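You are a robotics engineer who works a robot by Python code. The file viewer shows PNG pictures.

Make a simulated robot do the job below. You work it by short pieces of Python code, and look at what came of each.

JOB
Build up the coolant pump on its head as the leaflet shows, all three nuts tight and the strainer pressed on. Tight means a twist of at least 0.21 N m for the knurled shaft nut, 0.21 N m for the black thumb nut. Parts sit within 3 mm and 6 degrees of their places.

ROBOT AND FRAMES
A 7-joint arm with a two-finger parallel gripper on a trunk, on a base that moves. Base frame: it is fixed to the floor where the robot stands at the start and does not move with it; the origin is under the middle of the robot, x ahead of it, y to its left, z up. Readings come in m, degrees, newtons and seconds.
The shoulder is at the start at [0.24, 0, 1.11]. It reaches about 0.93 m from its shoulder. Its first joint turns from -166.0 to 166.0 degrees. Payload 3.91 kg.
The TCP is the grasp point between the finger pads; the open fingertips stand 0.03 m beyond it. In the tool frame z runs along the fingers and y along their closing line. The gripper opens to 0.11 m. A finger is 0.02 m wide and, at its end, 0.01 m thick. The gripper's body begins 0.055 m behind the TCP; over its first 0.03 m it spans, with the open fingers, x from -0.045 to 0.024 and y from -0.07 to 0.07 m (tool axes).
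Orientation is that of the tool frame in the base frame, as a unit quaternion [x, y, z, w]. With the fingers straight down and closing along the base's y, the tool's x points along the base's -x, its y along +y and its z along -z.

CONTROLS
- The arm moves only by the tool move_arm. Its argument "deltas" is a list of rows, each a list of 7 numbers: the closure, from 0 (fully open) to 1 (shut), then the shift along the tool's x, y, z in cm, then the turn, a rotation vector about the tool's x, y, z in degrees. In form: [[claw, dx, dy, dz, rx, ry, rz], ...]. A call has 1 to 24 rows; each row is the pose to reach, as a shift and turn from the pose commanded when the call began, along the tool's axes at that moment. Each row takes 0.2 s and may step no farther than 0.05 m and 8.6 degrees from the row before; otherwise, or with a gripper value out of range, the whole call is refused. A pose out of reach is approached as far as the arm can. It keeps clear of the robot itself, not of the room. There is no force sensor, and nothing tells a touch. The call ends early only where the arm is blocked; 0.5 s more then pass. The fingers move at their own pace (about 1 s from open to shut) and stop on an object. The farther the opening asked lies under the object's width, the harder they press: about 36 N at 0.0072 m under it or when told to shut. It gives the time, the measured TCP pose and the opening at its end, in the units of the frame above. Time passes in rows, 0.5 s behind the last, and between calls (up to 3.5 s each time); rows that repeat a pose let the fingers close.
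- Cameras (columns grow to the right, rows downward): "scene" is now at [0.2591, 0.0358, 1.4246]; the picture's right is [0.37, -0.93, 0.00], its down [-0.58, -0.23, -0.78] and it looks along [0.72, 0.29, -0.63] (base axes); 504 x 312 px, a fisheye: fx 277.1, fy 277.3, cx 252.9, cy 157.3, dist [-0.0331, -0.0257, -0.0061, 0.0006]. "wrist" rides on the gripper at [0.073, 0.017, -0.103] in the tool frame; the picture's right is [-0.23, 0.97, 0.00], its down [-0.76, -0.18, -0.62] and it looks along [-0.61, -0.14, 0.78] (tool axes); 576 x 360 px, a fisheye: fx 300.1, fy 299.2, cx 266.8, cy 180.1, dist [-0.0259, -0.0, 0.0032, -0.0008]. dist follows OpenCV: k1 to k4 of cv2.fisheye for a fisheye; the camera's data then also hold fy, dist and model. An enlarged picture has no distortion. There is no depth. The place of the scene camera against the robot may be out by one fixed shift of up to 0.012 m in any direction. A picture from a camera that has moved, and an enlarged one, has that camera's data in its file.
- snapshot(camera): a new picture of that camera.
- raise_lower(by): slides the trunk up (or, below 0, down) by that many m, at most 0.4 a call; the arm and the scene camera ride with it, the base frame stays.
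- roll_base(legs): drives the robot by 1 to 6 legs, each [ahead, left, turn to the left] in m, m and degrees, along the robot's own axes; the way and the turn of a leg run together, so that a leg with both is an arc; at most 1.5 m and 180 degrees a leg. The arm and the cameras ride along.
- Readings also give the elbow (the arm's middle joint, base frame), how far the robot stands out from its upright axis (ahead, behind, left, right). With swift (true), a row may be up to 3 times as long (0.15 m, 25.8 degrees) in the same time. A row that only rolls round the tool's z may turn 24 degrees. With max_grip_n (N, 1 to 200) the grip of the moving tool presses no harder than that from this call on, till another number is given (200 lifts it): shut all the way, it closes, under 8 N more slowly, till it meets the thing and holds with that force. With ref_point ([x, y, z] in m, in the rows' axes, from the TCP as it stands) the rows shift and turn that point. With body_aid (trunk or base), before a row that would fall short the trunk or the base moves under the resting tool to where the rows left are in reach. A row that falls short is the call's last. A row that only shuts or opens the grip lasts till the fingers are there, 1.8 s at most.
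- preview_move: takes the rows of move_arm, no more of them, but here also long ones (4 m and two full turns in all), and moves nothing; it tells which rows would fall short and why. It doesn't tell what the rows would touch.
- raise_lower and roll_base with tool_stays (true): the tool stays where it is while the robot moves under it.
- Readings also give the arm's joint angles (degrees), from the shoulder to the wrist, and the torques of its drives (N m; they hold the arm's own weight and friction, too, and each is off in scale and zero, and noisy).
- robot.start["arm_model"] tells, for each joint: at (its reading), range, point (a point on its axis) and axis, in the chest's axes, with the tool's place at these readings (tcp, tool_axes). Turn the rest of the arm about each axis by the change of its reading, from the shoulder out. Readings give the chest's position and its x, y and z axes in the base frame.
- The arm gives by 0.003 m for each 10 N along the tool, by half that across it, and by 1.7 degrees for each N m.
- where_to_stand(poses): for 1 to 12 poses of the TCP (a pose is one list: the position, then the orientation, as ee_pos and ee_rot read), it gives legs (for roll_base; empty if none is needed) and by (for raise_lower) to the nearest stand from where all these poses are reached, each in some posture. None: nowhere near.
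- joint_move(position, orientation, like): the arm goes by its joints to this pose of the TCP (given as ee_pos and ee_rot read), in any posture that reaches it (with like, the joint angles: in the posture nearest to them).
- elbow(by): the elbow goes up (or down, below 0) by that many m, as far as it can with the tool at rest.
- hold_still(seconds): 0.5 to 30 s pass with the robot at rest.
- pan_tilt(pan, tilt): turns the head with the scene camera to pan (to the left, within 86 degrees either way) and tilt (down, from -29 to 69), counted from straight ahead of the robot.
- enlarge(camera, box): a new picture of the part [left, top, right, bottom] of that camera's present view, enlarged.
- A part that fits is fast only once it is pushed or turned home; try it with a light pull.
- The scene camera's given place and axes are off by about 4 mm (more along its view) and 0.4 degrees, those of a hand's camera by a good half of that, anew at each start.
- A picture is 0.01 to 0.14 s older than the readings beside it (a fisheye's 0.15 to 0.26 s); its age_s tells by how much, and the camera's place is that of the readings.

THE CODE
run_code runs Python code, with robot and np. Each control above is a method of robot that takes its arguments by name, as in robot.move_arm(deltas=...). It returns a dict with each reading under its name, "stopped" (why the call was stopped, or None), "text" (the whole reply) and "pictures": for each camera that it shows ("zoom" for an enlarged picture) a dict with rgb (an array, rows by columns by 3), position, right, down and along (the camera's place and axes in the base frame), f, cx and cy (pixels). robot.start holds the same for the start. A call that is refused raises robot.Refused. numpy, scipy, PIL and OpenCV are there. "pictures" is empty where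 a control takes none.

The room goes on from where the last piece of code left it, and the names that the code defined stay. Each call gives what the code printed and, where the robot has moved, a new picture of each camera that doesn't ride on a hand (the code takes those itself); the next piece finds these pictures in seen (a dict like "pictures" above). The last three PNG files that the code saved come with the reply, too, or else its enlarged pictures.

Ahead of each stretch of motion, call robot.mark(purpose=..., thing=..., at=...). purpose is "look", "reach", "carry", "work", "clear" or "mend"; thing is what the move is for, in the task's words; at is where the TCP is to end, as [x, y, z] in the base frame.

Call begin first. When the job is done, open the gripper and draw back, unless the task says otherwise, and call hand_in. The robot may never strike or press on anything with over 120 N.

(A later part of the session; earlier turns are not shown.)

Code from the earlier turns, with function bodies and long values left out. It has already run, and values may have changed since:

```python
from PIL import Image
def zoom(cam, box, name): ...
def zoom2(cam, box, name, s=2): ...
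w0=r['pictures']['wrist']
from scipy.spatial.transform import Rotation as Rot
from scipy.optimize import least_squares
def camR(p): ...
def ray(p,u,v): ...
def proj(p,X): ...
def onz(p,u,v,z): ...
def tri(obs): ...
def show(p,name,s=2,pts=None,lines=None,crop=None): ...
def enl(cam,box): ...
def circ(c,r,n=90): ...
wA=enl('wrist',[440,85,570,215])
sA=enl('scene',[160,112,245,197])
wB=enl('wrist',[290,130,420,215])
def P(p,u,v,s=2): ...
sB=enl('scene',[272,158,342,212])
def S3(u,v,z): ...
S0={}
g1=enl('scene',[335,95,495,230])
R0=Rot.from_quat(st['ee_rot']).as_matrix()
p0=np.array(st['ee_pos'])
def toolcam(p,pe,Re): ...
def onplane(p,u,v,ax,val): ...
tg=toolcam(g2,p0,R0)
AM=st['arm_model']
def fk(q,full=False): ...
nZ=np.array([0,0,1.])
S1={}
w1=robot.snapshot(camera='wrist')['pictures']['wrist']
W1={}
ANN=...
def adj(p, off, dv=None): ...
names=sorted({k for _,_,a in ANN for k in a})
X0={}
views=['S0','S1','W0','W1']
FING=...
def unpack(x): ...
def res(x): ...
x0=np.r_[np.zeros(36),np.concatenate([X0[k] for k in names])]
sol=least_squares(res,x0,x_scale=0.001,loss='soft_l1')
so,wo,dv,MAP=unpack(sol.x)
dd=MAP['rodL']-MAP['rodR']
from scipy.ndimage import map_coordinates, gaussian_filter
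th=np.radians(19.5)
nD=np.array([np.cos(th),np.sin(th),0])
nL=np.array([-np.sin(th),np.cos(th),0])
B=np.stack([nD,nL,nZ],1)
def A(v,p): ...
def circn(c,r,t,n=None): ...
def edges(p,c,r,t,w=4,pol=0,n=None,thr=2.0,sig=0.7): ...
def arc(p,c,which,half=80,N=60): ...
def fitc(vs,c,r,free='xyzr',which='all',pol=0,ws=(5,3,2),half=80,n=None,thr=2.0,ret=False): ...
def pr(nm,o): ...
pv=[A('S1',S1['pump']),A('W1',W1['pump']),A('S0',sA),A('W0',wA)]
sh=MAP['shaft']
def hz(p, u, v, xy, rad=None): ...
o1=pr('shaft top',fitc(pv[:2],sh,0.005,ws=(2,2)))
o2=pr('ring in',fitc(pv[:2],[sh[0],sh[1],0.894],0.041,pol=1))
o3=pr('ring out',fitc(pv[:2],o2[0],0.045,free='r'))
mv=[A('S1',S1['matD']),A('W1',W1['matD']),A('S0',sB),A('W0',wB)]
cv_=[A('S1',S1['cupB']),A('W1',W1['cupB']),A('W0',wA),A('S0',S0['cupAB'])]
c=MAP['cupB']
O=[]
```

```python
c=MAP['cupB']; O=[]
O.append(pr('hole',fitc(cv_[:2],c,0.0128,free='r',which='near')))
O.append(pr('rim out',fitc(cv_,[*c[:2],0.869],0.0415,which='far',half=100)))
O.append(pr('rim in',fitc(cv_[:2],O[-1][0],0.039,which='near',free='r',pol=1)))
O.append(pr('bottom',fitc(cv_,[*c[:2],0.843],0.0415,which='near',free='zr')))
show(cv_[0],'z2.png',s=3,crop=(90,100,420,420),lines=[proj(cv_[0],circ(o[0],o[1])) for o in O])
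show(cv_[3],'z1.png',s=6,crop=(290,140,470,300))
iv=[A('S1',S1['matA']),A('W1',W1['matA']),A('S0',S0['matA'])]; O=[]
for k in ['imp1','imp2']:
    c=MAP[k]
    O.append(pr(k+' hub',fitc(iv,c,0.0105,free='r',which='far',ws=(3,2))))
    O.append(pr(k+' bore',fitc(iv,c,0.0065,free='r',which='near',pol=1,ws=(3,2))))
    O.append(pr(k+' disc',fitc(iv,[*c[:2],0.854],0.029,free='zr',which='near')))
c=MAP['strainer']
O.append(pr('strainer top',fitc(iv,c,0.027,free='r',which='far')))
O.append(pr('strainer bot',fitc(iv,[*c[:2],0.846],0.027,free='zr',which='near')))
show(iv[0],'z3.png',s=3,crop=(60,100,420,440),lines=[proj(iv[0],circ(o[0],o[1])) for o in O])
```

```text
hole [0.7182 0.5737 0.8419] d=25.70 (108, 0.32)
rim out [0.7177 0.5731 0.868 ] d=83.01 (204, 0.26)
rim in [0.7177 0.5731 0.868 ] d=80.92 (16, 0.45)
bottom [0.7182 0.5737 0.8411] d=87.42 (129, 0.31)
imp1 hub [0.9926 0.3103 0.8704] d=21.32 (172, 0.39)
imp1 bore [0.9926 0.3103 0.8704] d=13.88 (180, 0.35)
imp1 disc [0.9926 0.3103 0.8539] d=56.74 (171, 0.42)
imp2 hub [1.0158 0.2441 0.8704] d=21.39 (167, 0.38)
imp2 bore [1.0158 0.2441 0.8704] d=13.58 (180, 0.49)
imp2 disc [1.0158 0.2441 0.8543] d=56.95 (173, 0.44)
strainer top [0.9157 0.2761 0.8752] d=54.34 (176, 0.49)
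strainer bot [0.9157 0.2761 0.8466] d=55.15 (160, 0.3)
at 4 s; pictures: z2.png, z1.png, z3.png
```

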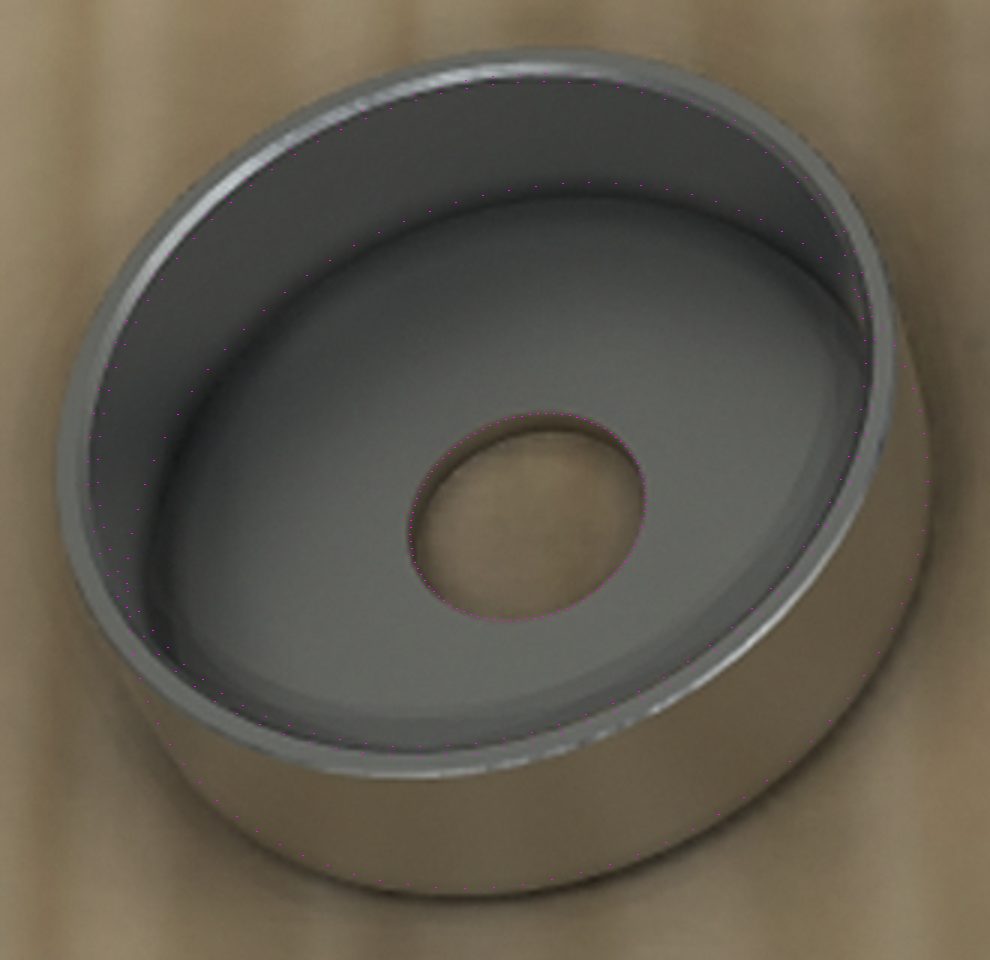

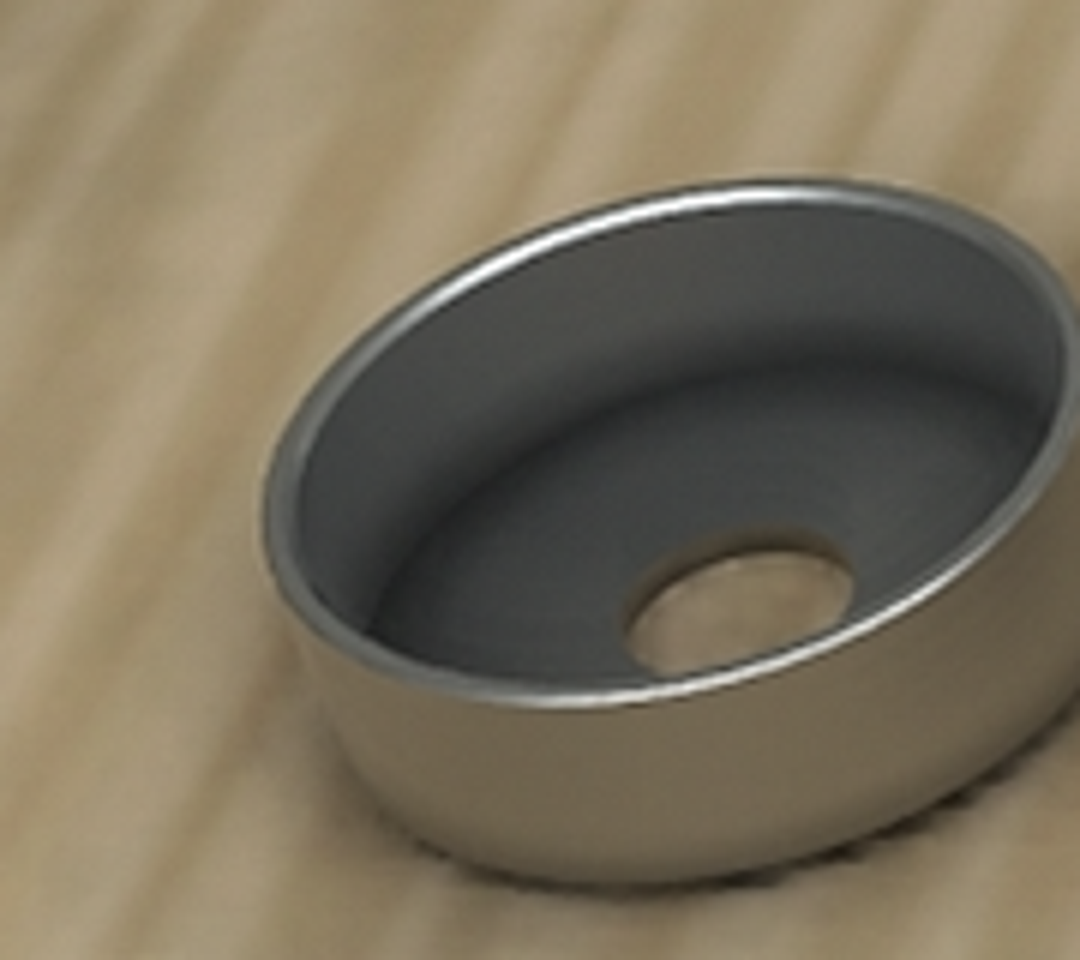

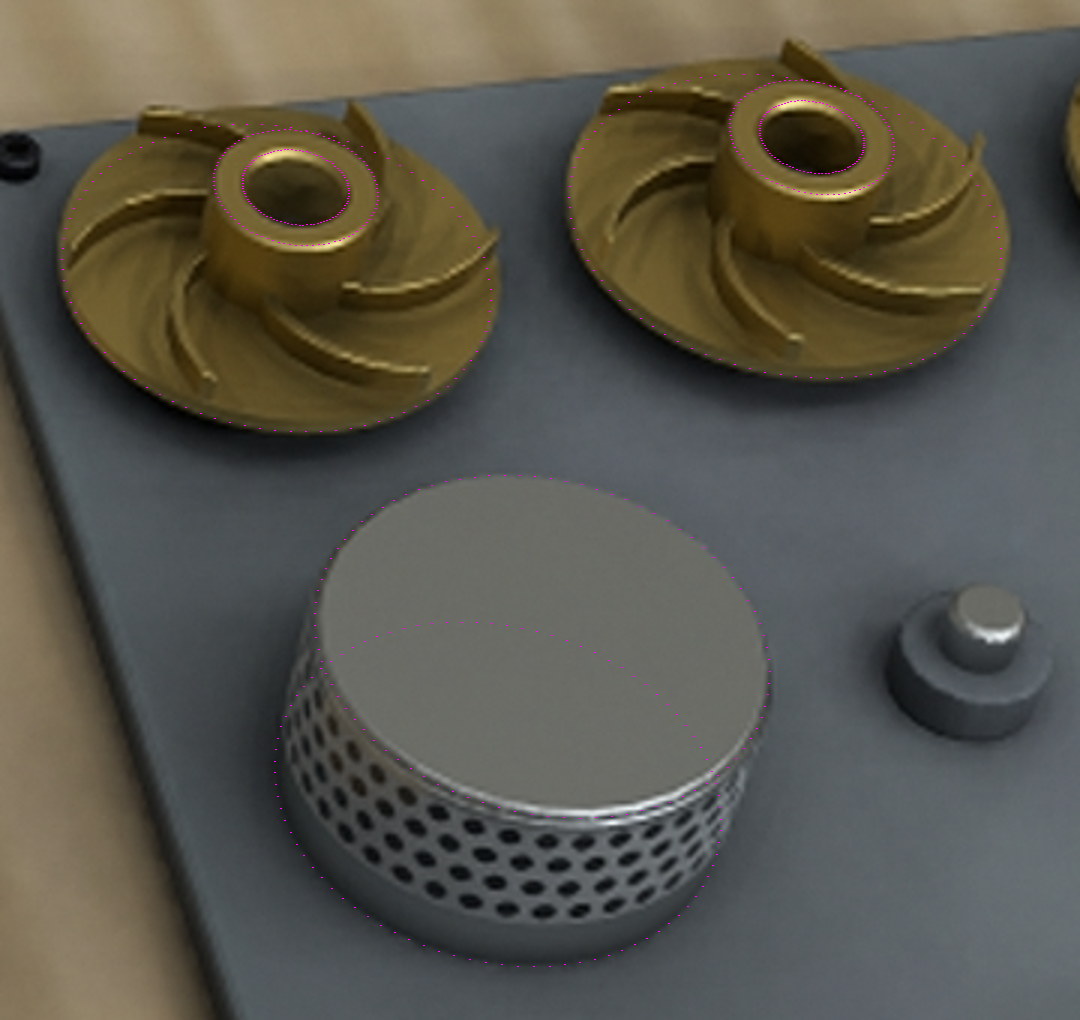

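```python
def chan(p,wts,gain=1.0):
    q=dict(p); g=128+gain*(p['rgb'].astype(float)@np.array(wts,float)); q['rgb']=np.stack([g]*3,-1); return q
cvc=[chan(p,[1,0,-1]) for p in cv_]
c=MAP['cupB']; O=[]
O.append(pr('rim out',fitc(cvc,[*c[:2],0.870],0.043,pol=1,ws=(5,3,3),thr=1.5)))
O.append(pr('rim out',fitc(cvc,[*c[:2],0.870],0.043,pol=1,free='zr',ws=(5,3,3),thr=1.5)))
O.append(pr('rim in',fitc(cv_,O[-1][0],0.040,free='r',pol=1,ws=(3,2))))
O.append(pr('rim in',fitc(cv_,O[-1][0],0.040,free='zr',pol=1,ws=(3,2))))
show(cv_[0],'z2.png',s=3,crop=(90,100,420,420),lines=[proj(cv_[0],circ(o[0],o[1])) for o in O[1:3]])
for nm,g in [('cupA',0.793*nD+0.442*nL),('cupC',0),('cupD',0)]:
    pass
im=Image.new('RGB',(1512,504))
for i,k in enumerate(['cupA','cupC','cupD']): im.paste(Image.fromarray(S1[k]['rgb']),(504*i,0))
im.save('z1.png')
im=Image.new('RGB',(1512,504))
for i,k in enumerate(['cupAB','cupC','cupD']): im.paste(Image.fromarray(S0[k]['rgb']),(504*i,0))
im.save('z3.png')
```

```text
rim out [0.718  0.5736 0.8685] d=88.95 (456, 0.29)
rim out [0.7182 0.5737 0.8683] d=88.99 (459, 0.35)
rim in [0.7182 0.5737 0.8683] d=81.55 (295, 0.33)
rim in [0.7182 0.5737 0.8677] d=82.28 (317, 0.26)
at 4 s; pictures: z2.png, z1.png, z3.png
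```

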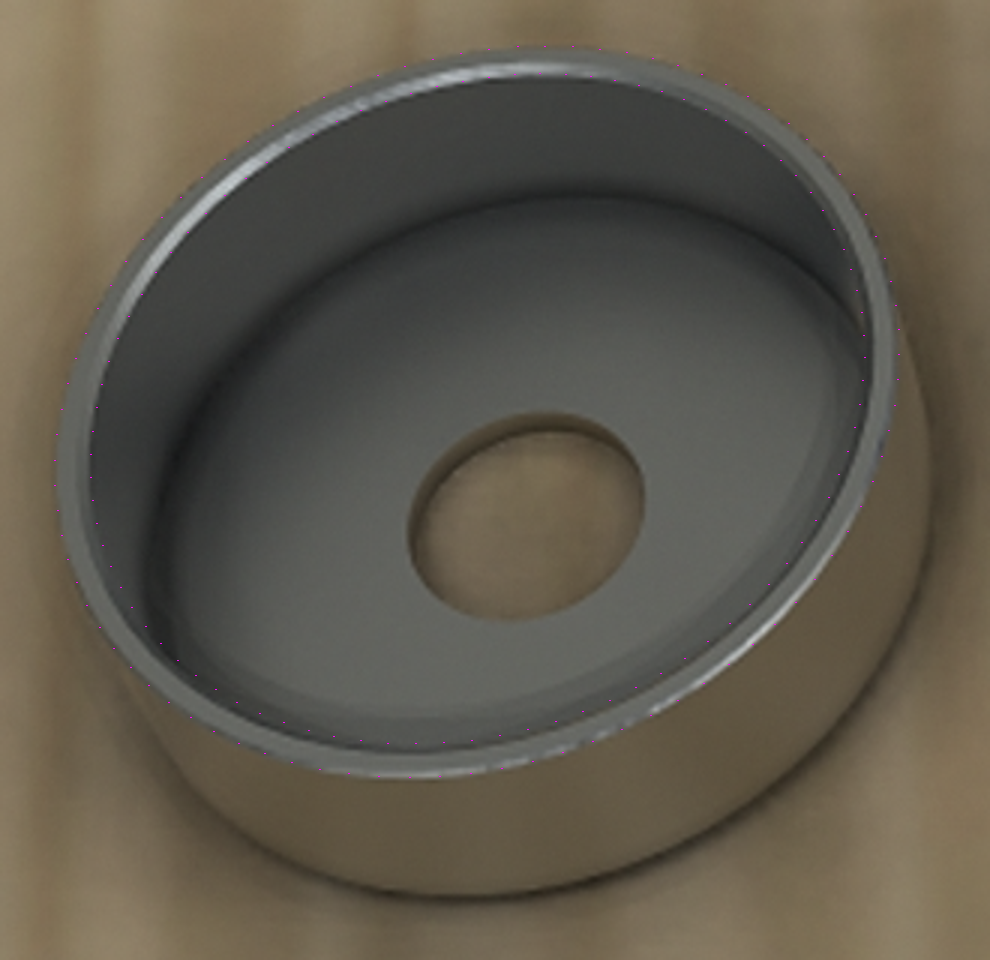

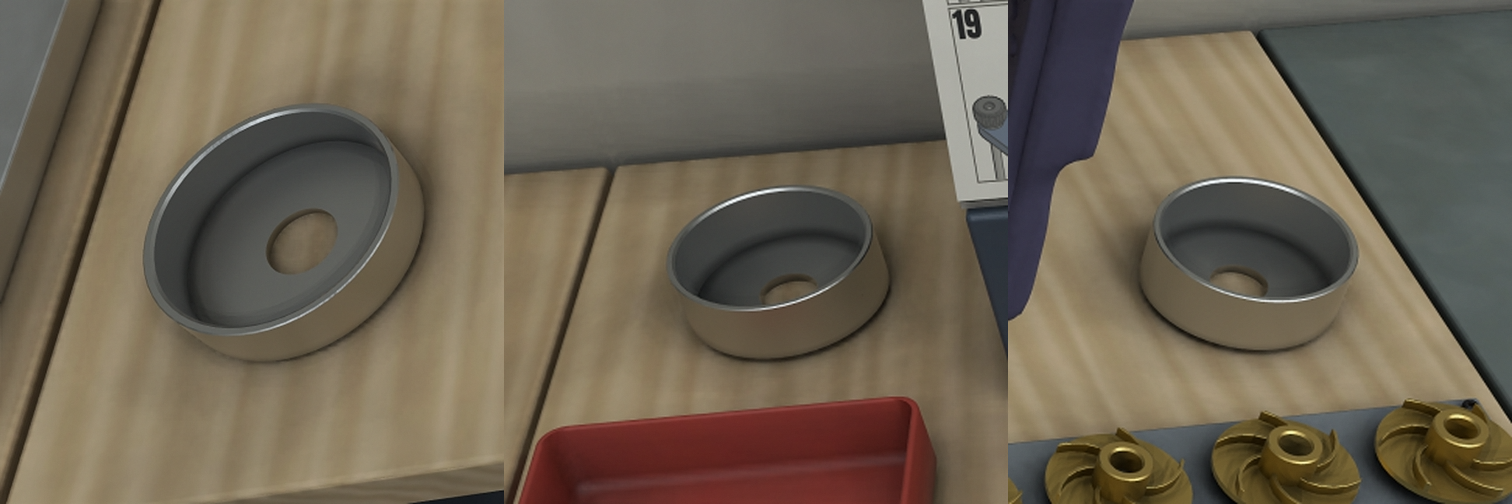

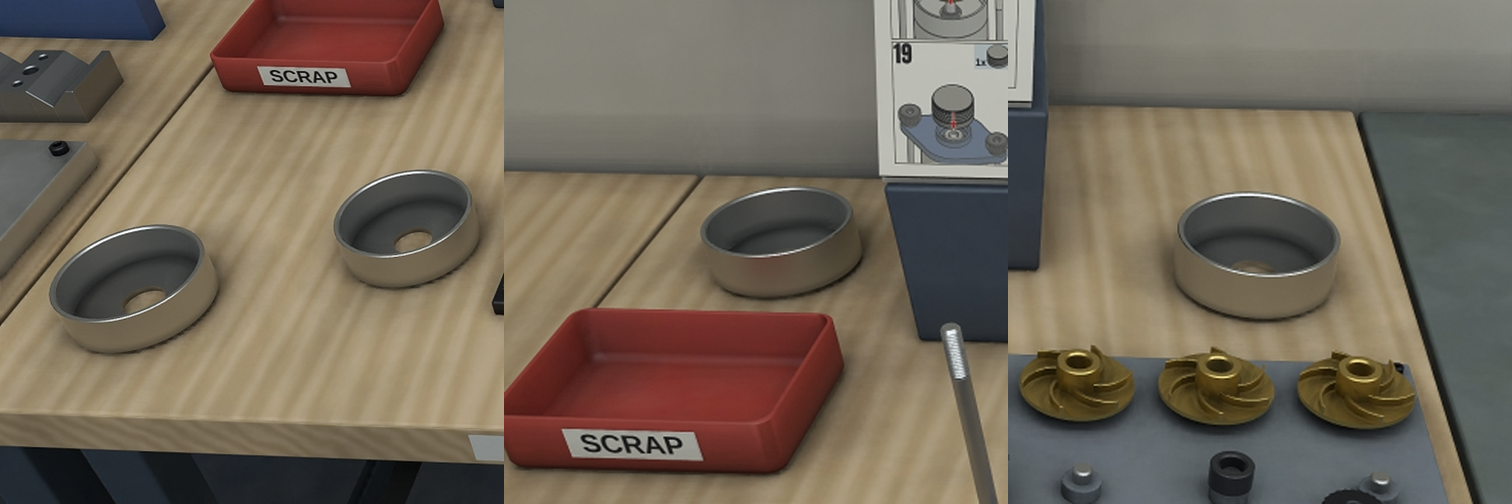

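```python
for k,uv1,uv0,k0 in [('cupA',(271,219),(127,273),'cupAB'),('cupC',(266,248),(273,221),'cupC'),('cupD',(248,239),(251,229),'cupD')]:
    a,b=A('S1',S1[k]),A('S0',S0[k0])
    g=onz(a,*uv1,0.8685)
    o=pr(k,fitc([chan(a,[1,0,-1]),chan(b,[1,0,-1])],g,0.0445,pol=1,ws=(8,5,3),thr=1.5)); MAP[k]=o[0]; print(B.T@o[0])
MAP['cupB']=np.array([0.7181,0.5736,0.8685])
# hand camera in the tool frame (nominal axes from the two resting readings, plus the fitted offset)
R1=Rot.from_rotvec([0,0,np.radians(19.45)]).as_matrix()@R0
Rn=Rot.from_matrix([camR(w0)@R0,camR(w1)@R1]).mean().as_matrix(); print(Rn)
WC0=dict(position=np.array([0.073,0.017,-0.103]),right=Rn[0],down=Rn[1],along=Rn[2])
WC=adj(WC0,wo)
def intool(p):
    q=dict(p); q.update({k:WC[k] for k in('position','right','down','along')}); return q
FL110=enl('wrist',[110,110,206,206]); FR110=enl('wrist',[345,65,441,161])
show(FL110,'z1.png'); show(FR110,'z2.png')
gs=toolcam(A('S0',g1),p0,R0)
Rw=camR(WC)
for nm,uv in dict(frontL=(430,405),frontR=(597,493),backL=(490,350),backR=(705,447),topL=(590,207),topR=(818,290)).items():
    d=ray(*P(gs,*uv)); o=gs['position']; 
    print(nm,[ (Rw@(o+d*t-WC['position'])*1e3).round(1) for t in np.array([-1,0,1])*0.01+ ((WC['position']-o)@d)])
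```

```text
cupA [0.6056 0.6984 0.8685] d=88.95 (240, 0.13)
[0.804  0.4562 0.8685]
cupC [1.0379 0.8364 0.8683] d=89.06 (240, 0.14)
[1.2575 0.442  0.8683]
cupD [1.1719 0.1896 0.8693] d=89.04 (240, 0.24)
[ 1.168  -0.2125  0.8693]
[[-0.2252  0.9743  0.0001]
 [-0.7614 -0.176  -0.6239]
 [-0.6078 -0.1406  0.7815]]
frontL [array([ 12.4, -10.6,  -4.6]), array([11.2, -6.5,  4.4]), array([ 9.9, -2.4, 13.5])]
frontR [array([ -7.7, -16.7,  -6.3]), array([-10.1, -13. ,   2.6]), array([-12.6,  -9.3,  11.6])]
backL [array([ 9.1, -2.4, -8.7]), array([7.6, 2.2, 0.1]), array([6.2, 6.8, 8.9])]
backR [array([-14.1,  -9.3, -11.7]), array([-16.9,  -5.2,  -3.1]), array([-19.8,  -1. ,   5.6])]
topL [array([  7. ,  13.7, -20.3]), array([  5.5,  19.2, -12.1]), array([ 3.9, 24.8, -4. ])]
topR [array([-14.8,   7.2, -22.5]), array([-17.7,  12.4, -14.4]), array([-20.6,  17.7,  -6.4])]
at 4 s; pictures: z1.png, z2.png
```

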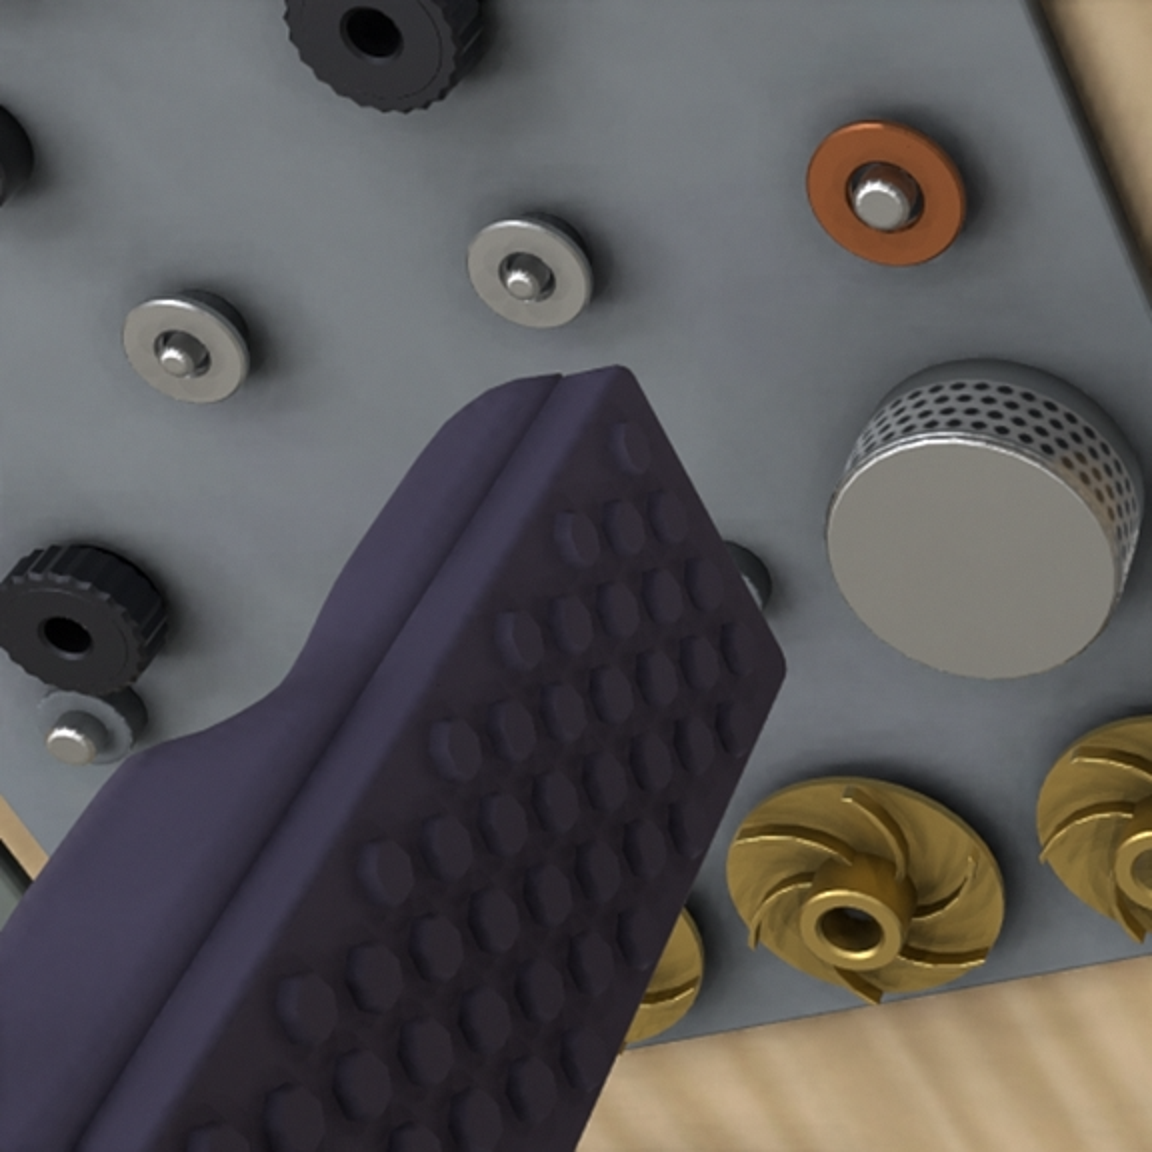

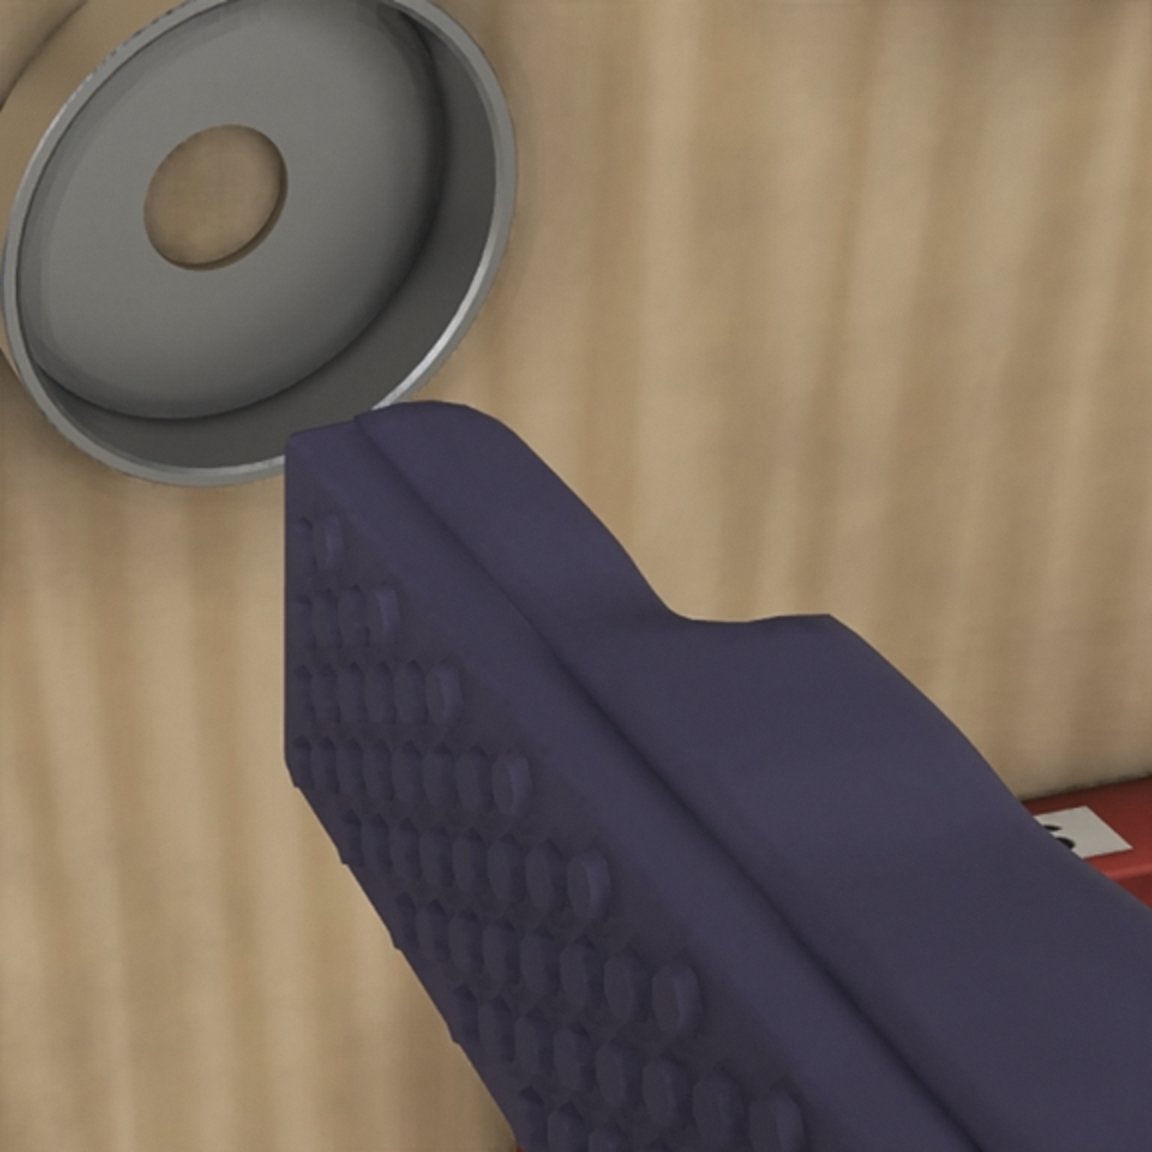

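```python
def Rt(al,psi=0.0):
    a=np.radians(al); x=np.cos(a)*nD+np.sin(a)*nZ; z=np.sin(a)*nD-np.cos(a)*nZ
    return Rot.from_rotvec([0,0,np.radians(psi)]).as_matrix()@np.stack([x,np.cross(z,x),z],1)
TIP=np.array([0,0,0.03])
def bw(D,L,z): return B@np.array([D,L,z])
def claw(w): return float(np.clip(1-w/0.11,0,1))
# commanded state: fingertip centre, lean, yaw, opening
ST=dict(tip=np.array([0.6645,0.3970,1.2413-0.03]),al=0.0,psi=179.95,w=0.11)
LOG=[]
def pose_of(s):
    R=Rt(s['al'],s['psi']); return s['tip']-R@TIP,R
def plan(wps,acc=0.45,wmax=40.0,start=None):
    # wps: dicts with any of tip, al, psi, w; v = speed of the leg (m/s); r = rounding at that point (m)
    S=[dict(start or ST)]
    for w in wps:
        s={k:S[-1][k] for k in('tip','al','psi','w')}; s.update(w); S.append(s)
    V=np.array([np.r_[s['tip'],s['al'],s['psi'],s['w']] for s in S])
    ln=[max(np.linalg.norm(V[i+1,:3]-V[i,:3]),0.002*np.hypot(*(V[i+1,3:5]-V[i,3:5]))*0.2,1e-5) for i in range(len(V)-1)]
    pts=[V[0]]; vl=[S[1].get('v',0.22)]; cur=V[0]
    for i in range(1,len(V)):
        v=S[i].get('v',0.22)
        if i<len(V)-1:
            r=S[i].get('r',0.04); fa=min(r/ln[i-1],0.5 if i>1 else 0.9); fb=min(r/ln[i],0.5 if i<len(V)-2 else 0.9)
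            a=V[i]+(V[i-1]-V[i])*fa; b=V[i]+(V[i+1]-V[i])*fb; v2=S[i+1].get('v',0.22)
        else: a=V[i]
        for t in np.linspace(0,1,61)[1:]: pts.append(cur+(a-cur)*t); vl.append(v)
        if i<len(V)-1:
            for t in np.linspace(0,1,41)[1:]: pts.append((1-t)**2*a+2*t*(1-t)*V[i]+t*t*b); vl.append(v+(v2-v)*t)
            cur=b
    pts=np.array(pts); vl=np.array(vl)
    Rs=[Rt(p[3],p[4]) for p in pts]; tcp=np.array([p[:3]-R@TIP for p,R in zip(pts,Rs)])
    dth=np.hypot(np.diff(pts[:,3]),np.diff(pts[:,4])); dp=np.linalg.norm(np.diff(tcp,axis=0),axis=1)
    ds=np.maximum(np.maximum(dp,dth/wmax*vl[1:]),1e-9)
    v=vl.copy(); v[0]=v[-1]=0.004
    for i in range(1,len(v)): v[i]=min(v[i],np.sqrt(v[i-1]**2+2*acc*ds[i-1]))
    for i in range(len(v)-2,-1,-1): v[i]=min(v[i],np.sqrt(v[i+1]**2+2*acc*ds[i]))
    t=np.r_[0,np.cumsum(2*ds/(v[1:]+v[:-1]))]; n=max(1,int(np.ceil(t[-1]/0.2-1e-6)))
    tt=np.linspace(0,t[-1],n+1)[1:]; Q=np.stack([np.interp(tt,t,pts[:,k]) for k in range(6)],1)
    return [dict(tip=q[:3],al=q[3],psi=q[4],w=q[5]) for q in Q]
def rows_of(seq,start=None):
    p0_,R0_=pose_of(start or ST); out=[]
    for s in seq:
        p,R=pose_of(s); out.append([claw(s['w'])]+[float(x) for x in R0_.T@(p-p0_)*100]+[float(x) for x in Rot.from_matrix(R0_.T@R).as_rotvec(degrees=True)])
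    return out
def report(r):
    p,R=pose_of(ST); Rm=Rot.from_quat(r['ee_rot']).as_matrix()
    print('t %.1f stop %s | meas-cmd DLz mm'%(r['clock'],r['stopped']),(B.T@(np.array(r['ee_pos'])-p)*1e3).round(1),'rot',(B.T@Rot.from_matrix(Rm@R.T).as_rotvec(degrees=True)).round(2),'open %.1f'%(r['opening']*1e3),'tip',B.T@ST['tip'])
    print('   q',r['joint angles'],'tau',r['joint torques'],'elbow',B.T@np.array(r['elbow']),'chest z',r['chest position'][2])
    ex=[l for l in r['text'].split('\n') if l.split(':')[0] not in('clock','ee_pos','ee_rot','opening','joint angles','joint torques','elbow','trunk travel left (down, up)','robot x, y, heading','stands out','chest position','chest axes','head pan, tilt')]
    if ex: print('   TEXT',ex)
def run(seq,**kw):
    global LAST
    for i in range(0,len(seq),24):
        ch=seq[i:i+24]; r=robot.move_arm(deltas=rows_of(ch),**kw); ST.update({k:ch[-1][k] for k in('tip','al','psi','w')}); LAST=r
        LOG.append((dict(ST),{k:v for k,v in r.items() if k!='pictures'})); report(r)
        if r['stopped']: raise RuntimeError('stopped: %s'%r['stopped'])
    return r
def prev(seq): print(len(seq),robot.preview_move(deltas=rows_of(seq[-24:] if len(seq)>24 else seq))['text'])
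def mark(purpose,thing,s): robot.mark(purpose=purpose,thing=thing,at=[float(x) for x in pose_of(s)[0]])
ZMAT=0.8463
def hdir(psi): return Rot.from_rotvec([0,0,np.radians(psi)]).apply(nD)
g=np.r_[MAP['blk1'][:2],ZMAT+0.0065]+0.003*nD
seq=plan([dict(tip=bw(0.82,-0.14,1.10),al=10,psi=62,w=0.05,r=0.15),dict(tip=g+[0,0,0.04],al=30,psi=0,w=0.034)],acc=1.2,wmax=42)
prev(seq)
rw=np.array(rows_of(seq)); print(np.diff(rw[:,1:4],axis=0).round(1)[::3])
print(max((Rot.from_rotvec(rw[i,4:],degrees=True).inv()*Rot.from_rotvec(rw[i+1,4:],degrees=True)).magnitude() for i in range(len(rw)-1))*57.3)
for k,psi in [('cupC',0),('cupC',15),('cupD',0),('cupA',0)]:
    s=dict(tip=np.r_[MAP[k][:2],0.853],al=33,psi=psi,w=.11)
    print(k,psi,robot.preview_move(deltas=rows_of(seq[3:16:4]+[dict(s,tip=s['tip']+[0,0,.25]),s]))['text'])
```

```text
23 every row is in reach
[[-0.5 -2.1  0.8]
 [-0.4 -2.1  0.8]
 [-0.4 -2.1  0.8]
 [-0.4 -1.9  1.1]
 [-0.3 -1.6  1.5]
 [-0.2 -1.2  2. ]
 [-0.2 -0.7  2.6]
 [-0.1 -0.3  1.5]]
8.284514276534217
cupC 0 every row is in reach
cupC 15 every row is in reach
cupD 0 every row is in reach
cupA 0 would fall short: row 5, 6 (row 5: joint 4 at its end (1 is at the shoulder); short by 0.28 m and 26.0 degrees; another posture of the arm reaches the last pose; with body_aid the robot looks for a place from which the rows are in reach)
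at 4 s; pictures: scene
```

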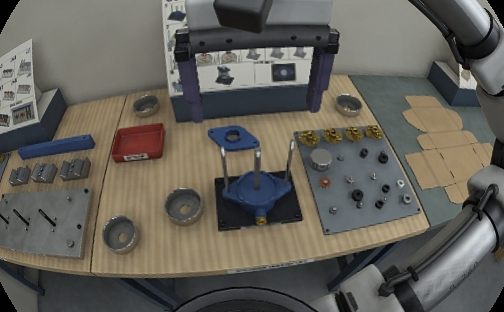

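```python
SH=B.T@MAP['shaft']
def T_(D,L,z,al=30,psi=0,w=.05): return dict(tip=bw(D,L,z),al=al,psi=psi,w=w)
for dD in (0,0.04,0.055,0.07):
    base_=[dict(s,tip=s['tip']+dD*nD) for s in seq[7::8]+[seq[-1]]]
    pump=[T_(SH[0]+dD,-0.1,1.06),T_(SH[0]+dD,SH[1],1.06),T_(SH[0]+dD,SH[1],0.98),T_(SH[0]+dD,SH[1],0.897)]
    print(dD,'pump',robot.preview_move(deltas=rows_of(base_+pump))['text'])
    for k,psi in [('cupB',0),('cupA',0),('cupC',15),('cupD',-25)]:
        c=B.T@MAP[k]
        print('   ',k,robot.preview_move(deltas=rows_of(base_+pump[:2]+[T_(c[0]+dD,c[1],1.06 if k in('cupA','cupB') else 0.98,34,psi),T_(c[0]+dD,c[1],0.853,34,psi)]))['text'])
```

```text
0 pump would fall short: row 6, 7 (row 6: joint 4 at its end (1 is at the shoulder); short by 0.046 m and 0.0 degrees; the last pose is in reach with the trunk moved by -0.15 m; with body_aid the robot looks for a place from which the rows are in reach)
    cupB would fall short: row 7 (row 7: joint 4 at its end (1 is at the shoulder); short by 0.184 m and 0.0 degrees; the last pose is in reach with the trunk moved by -0.2 m; with body_aid the robot looks for a place from which the rows are in reach)
    cupA would fall short: row 6 (row 6: joint 4 at its end (1 is at the shoulder); short by 0.284 m and 5.0 degrees; another posture of the arm reaches the last pose; with body_aid the robot looks for a place from which the rows are in reach)
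    cupC every row is in reach
    cupD would fall short: row 6, 7 (row 6: joint 7 at its end (1 is at the shoulder); short by 0.196 m and 145.0 degrees; another posture of the arm reaches the last pose; with body_aid the robot looks for a place from which the rows are in reach)
0.04 pump every row is in reach
    cupB every row is in reach
    cupA every row is in reach
    cupC every row is in reach
    cupD would fall short: row 6, 7 (row 6: joint 7 at its end (1 is at the shoulder); short by 0.201 m and 149.0 degrees; another posture of the arm reaches the last pose; with body_aid the robot looks for a place from which the rows are in reach)
0.055 pump every row is in reach
    cupB every row is in reach
    cupA every row is in reach
    cupC every row is in reach
    cupD would fall short: row 6, 7 (row 6: joint 7 at its end (1 is at the shoulder); short by 0.203 m and 151.0 degrees; another posture of the arm reaches the last pose; with body_aid the robot looks for a place from which the rows are in reach)
0.07 pump every row is in reach
    cupB every row is in reach
    cupA every row is in reach
    cupC every row is in reach
    cupD would fall short: row 6, 7 (row 6: joint 7 at its end (1 is at the shoulder); short by 0.206 m and 153.0 degrees; another posture of the arm reaches the last pose; with body_aid the robot looks for a place from which the rows are in reach)
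at 4 s; pictures: scene
```

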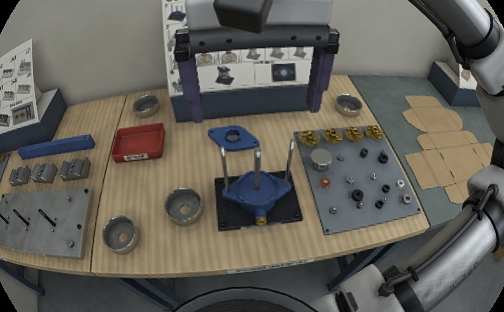

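```python
robot.mark(purpose='reach',thing='black spacer',at=[float(x) for x in pose_of(ST)[0]-0.055*nD])
r=robot.roll_base(legs=[[-0.055,0,0]])
print(r['text']); st2=r
```

```text
clock: 5.3
ee_pos: [0.613, 0.3768, 1.2417]
ee_rot: [-0.167, 0.986, 0.0, 0.0]
opening: 0.1099
joint angles: [79.2, 111.7, -39.0, 121.2, -40.3, 115.2, -115.8]
joint torques: [0.21, 10.52, 5.93, -5.29, -0.11, -0.02, 0.11]
elbow: [0.5534, 0.0692, 1.2707]
trunk travel left (down, up): [-0.625, 0.057]
robot x, y, heading: [0.1467, 0.2569, 19.4]
stands out: [0.528, 0.34, 0.34, 0.383]
chest position: [0.2787, 0.3041, 1.1102]
chest axes: [[0.9434, 0.3318, -0.0004], [-0.3318, 0.9434, 0.0], [0.0004, 0.0001, 1.0]]
head pan, tilt: [-8.0, 50.1]
at 5 s; pictures: scene
```

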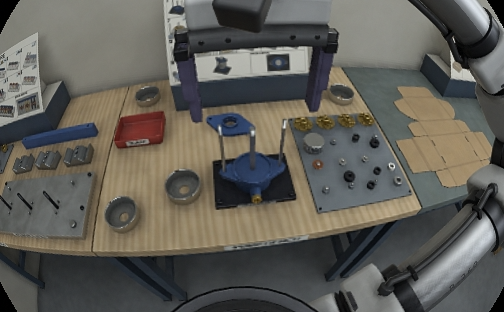

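```python
w2=robot.snapshot(camera='wrist')['pictures']['wrist']
R2=Rot.from_rotvec([0,0,np.radians(19.38)]).as_matrix()@R0
pc=np.array(w2['position'])-R2@WC0['position']; pf=np.array(st2['chest position'])+Rot.from_rotvec([0,0,np.radians(19.38)]).apply(AM['tcp'])
print(pc,pf,st2['ee_pos'],np.degrees(Rot.from_matrix(camR(w2).T@Rn@R0.T).as_rotvec()))
W2={'pump':enl('wrist',[205,55,335,185])}
pe=(pc+pf+np.array(st2['ee_pos']))/3
ST=dict(tip=pe-[0,0,0.03],al=0.0,psi=179.88,w=0.11)
def rows_of(seq,start=None):
    p0_,R0_=pose_of(start or ST); out=[]; last=np.zeros(3)
    for s in seq:
        p,R=pose_of(s); rv=Rot.from_matrix(R0_.T@R).as_rotvec(degrees=True); a=np.linalg.norm(rv)
        if a>1e-6:
            alt=rv*(a-360)/a
            if np.linalg.norm(alt-last)<np.linalg.norm(rv-last): rv=alt
        last=rv
        out.append([claw(s['w'])]+[float(x) for x in R0_.T@(p-p0_)*100]+[float(x) for x in rv])
    return out
g=np.r_[MAP['blk1'][:2],ZMAT+0.0065]+0.003*nD
seq=plan([dict(tip=bw(0.80,-0.14,1.10),al=10,psi=62,w=0.05,r=0.15),dict(tip=g+[0,0,0.04],al=30,psi=0,w=0.034)],acc=1.0,wmax=41)
prev(seq)
mark('reach','black spacer',dict(seq[-1],tip=g))
r=run(seq)
wa=robot.snapshot(camera='wrist')['pictures']['wrist']; show(wa,'w.png')
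```

```text
[0.6124 0.3781 1.2403] [0.6127 0.3779 1.2416] [0.613, 0.3768, 1.2417] [ 0.0399  0.0227 19.2736]
24 every row is in reach
t 10.8 stop None | meas-cmd DLz mm [-1.   0.9  0.1] rot [ 0.19 -0.13 -0.25] open 38.2 tip [ 0.8484 -0.199   0.8928]
   q [109.7, 99.1, -98.4, 109.5, -82.9, 49.0, -1.8] tau [0.56, 15.33, 10.18, -1.3, -0.18, -0.61, 0.17] elbow [ 0.3762 -0.1552  1.1592] chest z 1.1096
   TEXT ["joints allow a turn about the tool's z of: [170.0, -170.0]"]
at 11 s; pictures: scene, w.png
```

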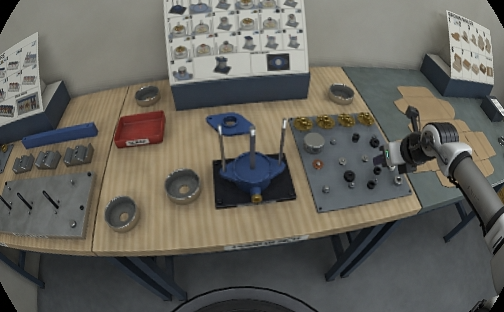

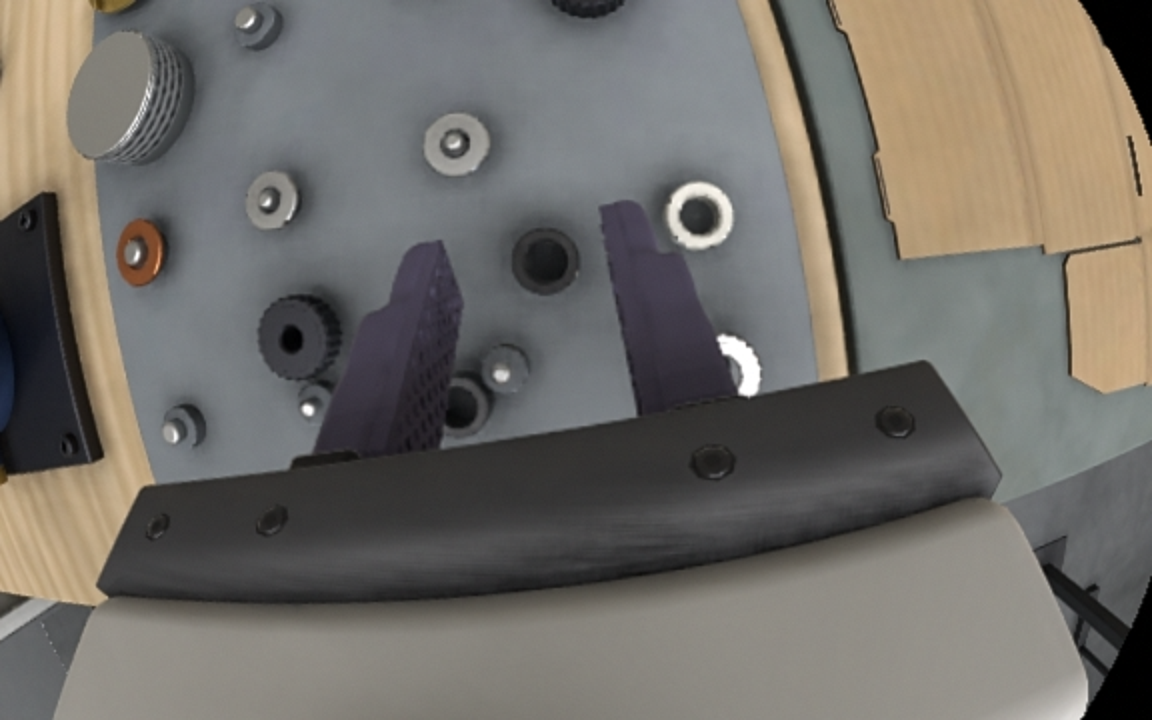

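```python
rr=robot.snapshot(camera='wrist'); print({k:v for k,v in rr.items() if k!='pictures'})
print({k:v for k,v in wa.items() if k!='rgb'})
H1={'mid':enl('wrist',[205,70,335,200]),'L':enl('wrist',[55,60,205,210]),'R':enl('wrist',[270,60,400,190]),'top':enl('wrist',[105,0,245,140]),'top2':enl('wrist',[220,0,330,110])}
show(H1['mid'],'z1.png'); show(H1['L'],'z2.png')
SG=enl('scene',[365,100,465,200]); show(SG,'z3.png')
```

```text
{'stopped': None, 'text': 'taken', 'taken': ''}
{'position': array([0.8662, 0.0785, 1.0436]), 'right': array([ 0.1352, -0.9838, -0.1181]), 'down': array([-0.9755, -0.153 ,  0.1578]), 'along': array([-0.1733,  0.0939, -0.9804]), 'f': 300.1, 'cx': 266.8, 'cy': 180.1, 'fy': 299.2, 'dist': array([-0.0259, -0.    ,  0.0032, -0.0008]), 'model': 'fisheye', 'age_s': 0.191}
at 11 s; pictures: z1.png, z2.png, z3.png
```

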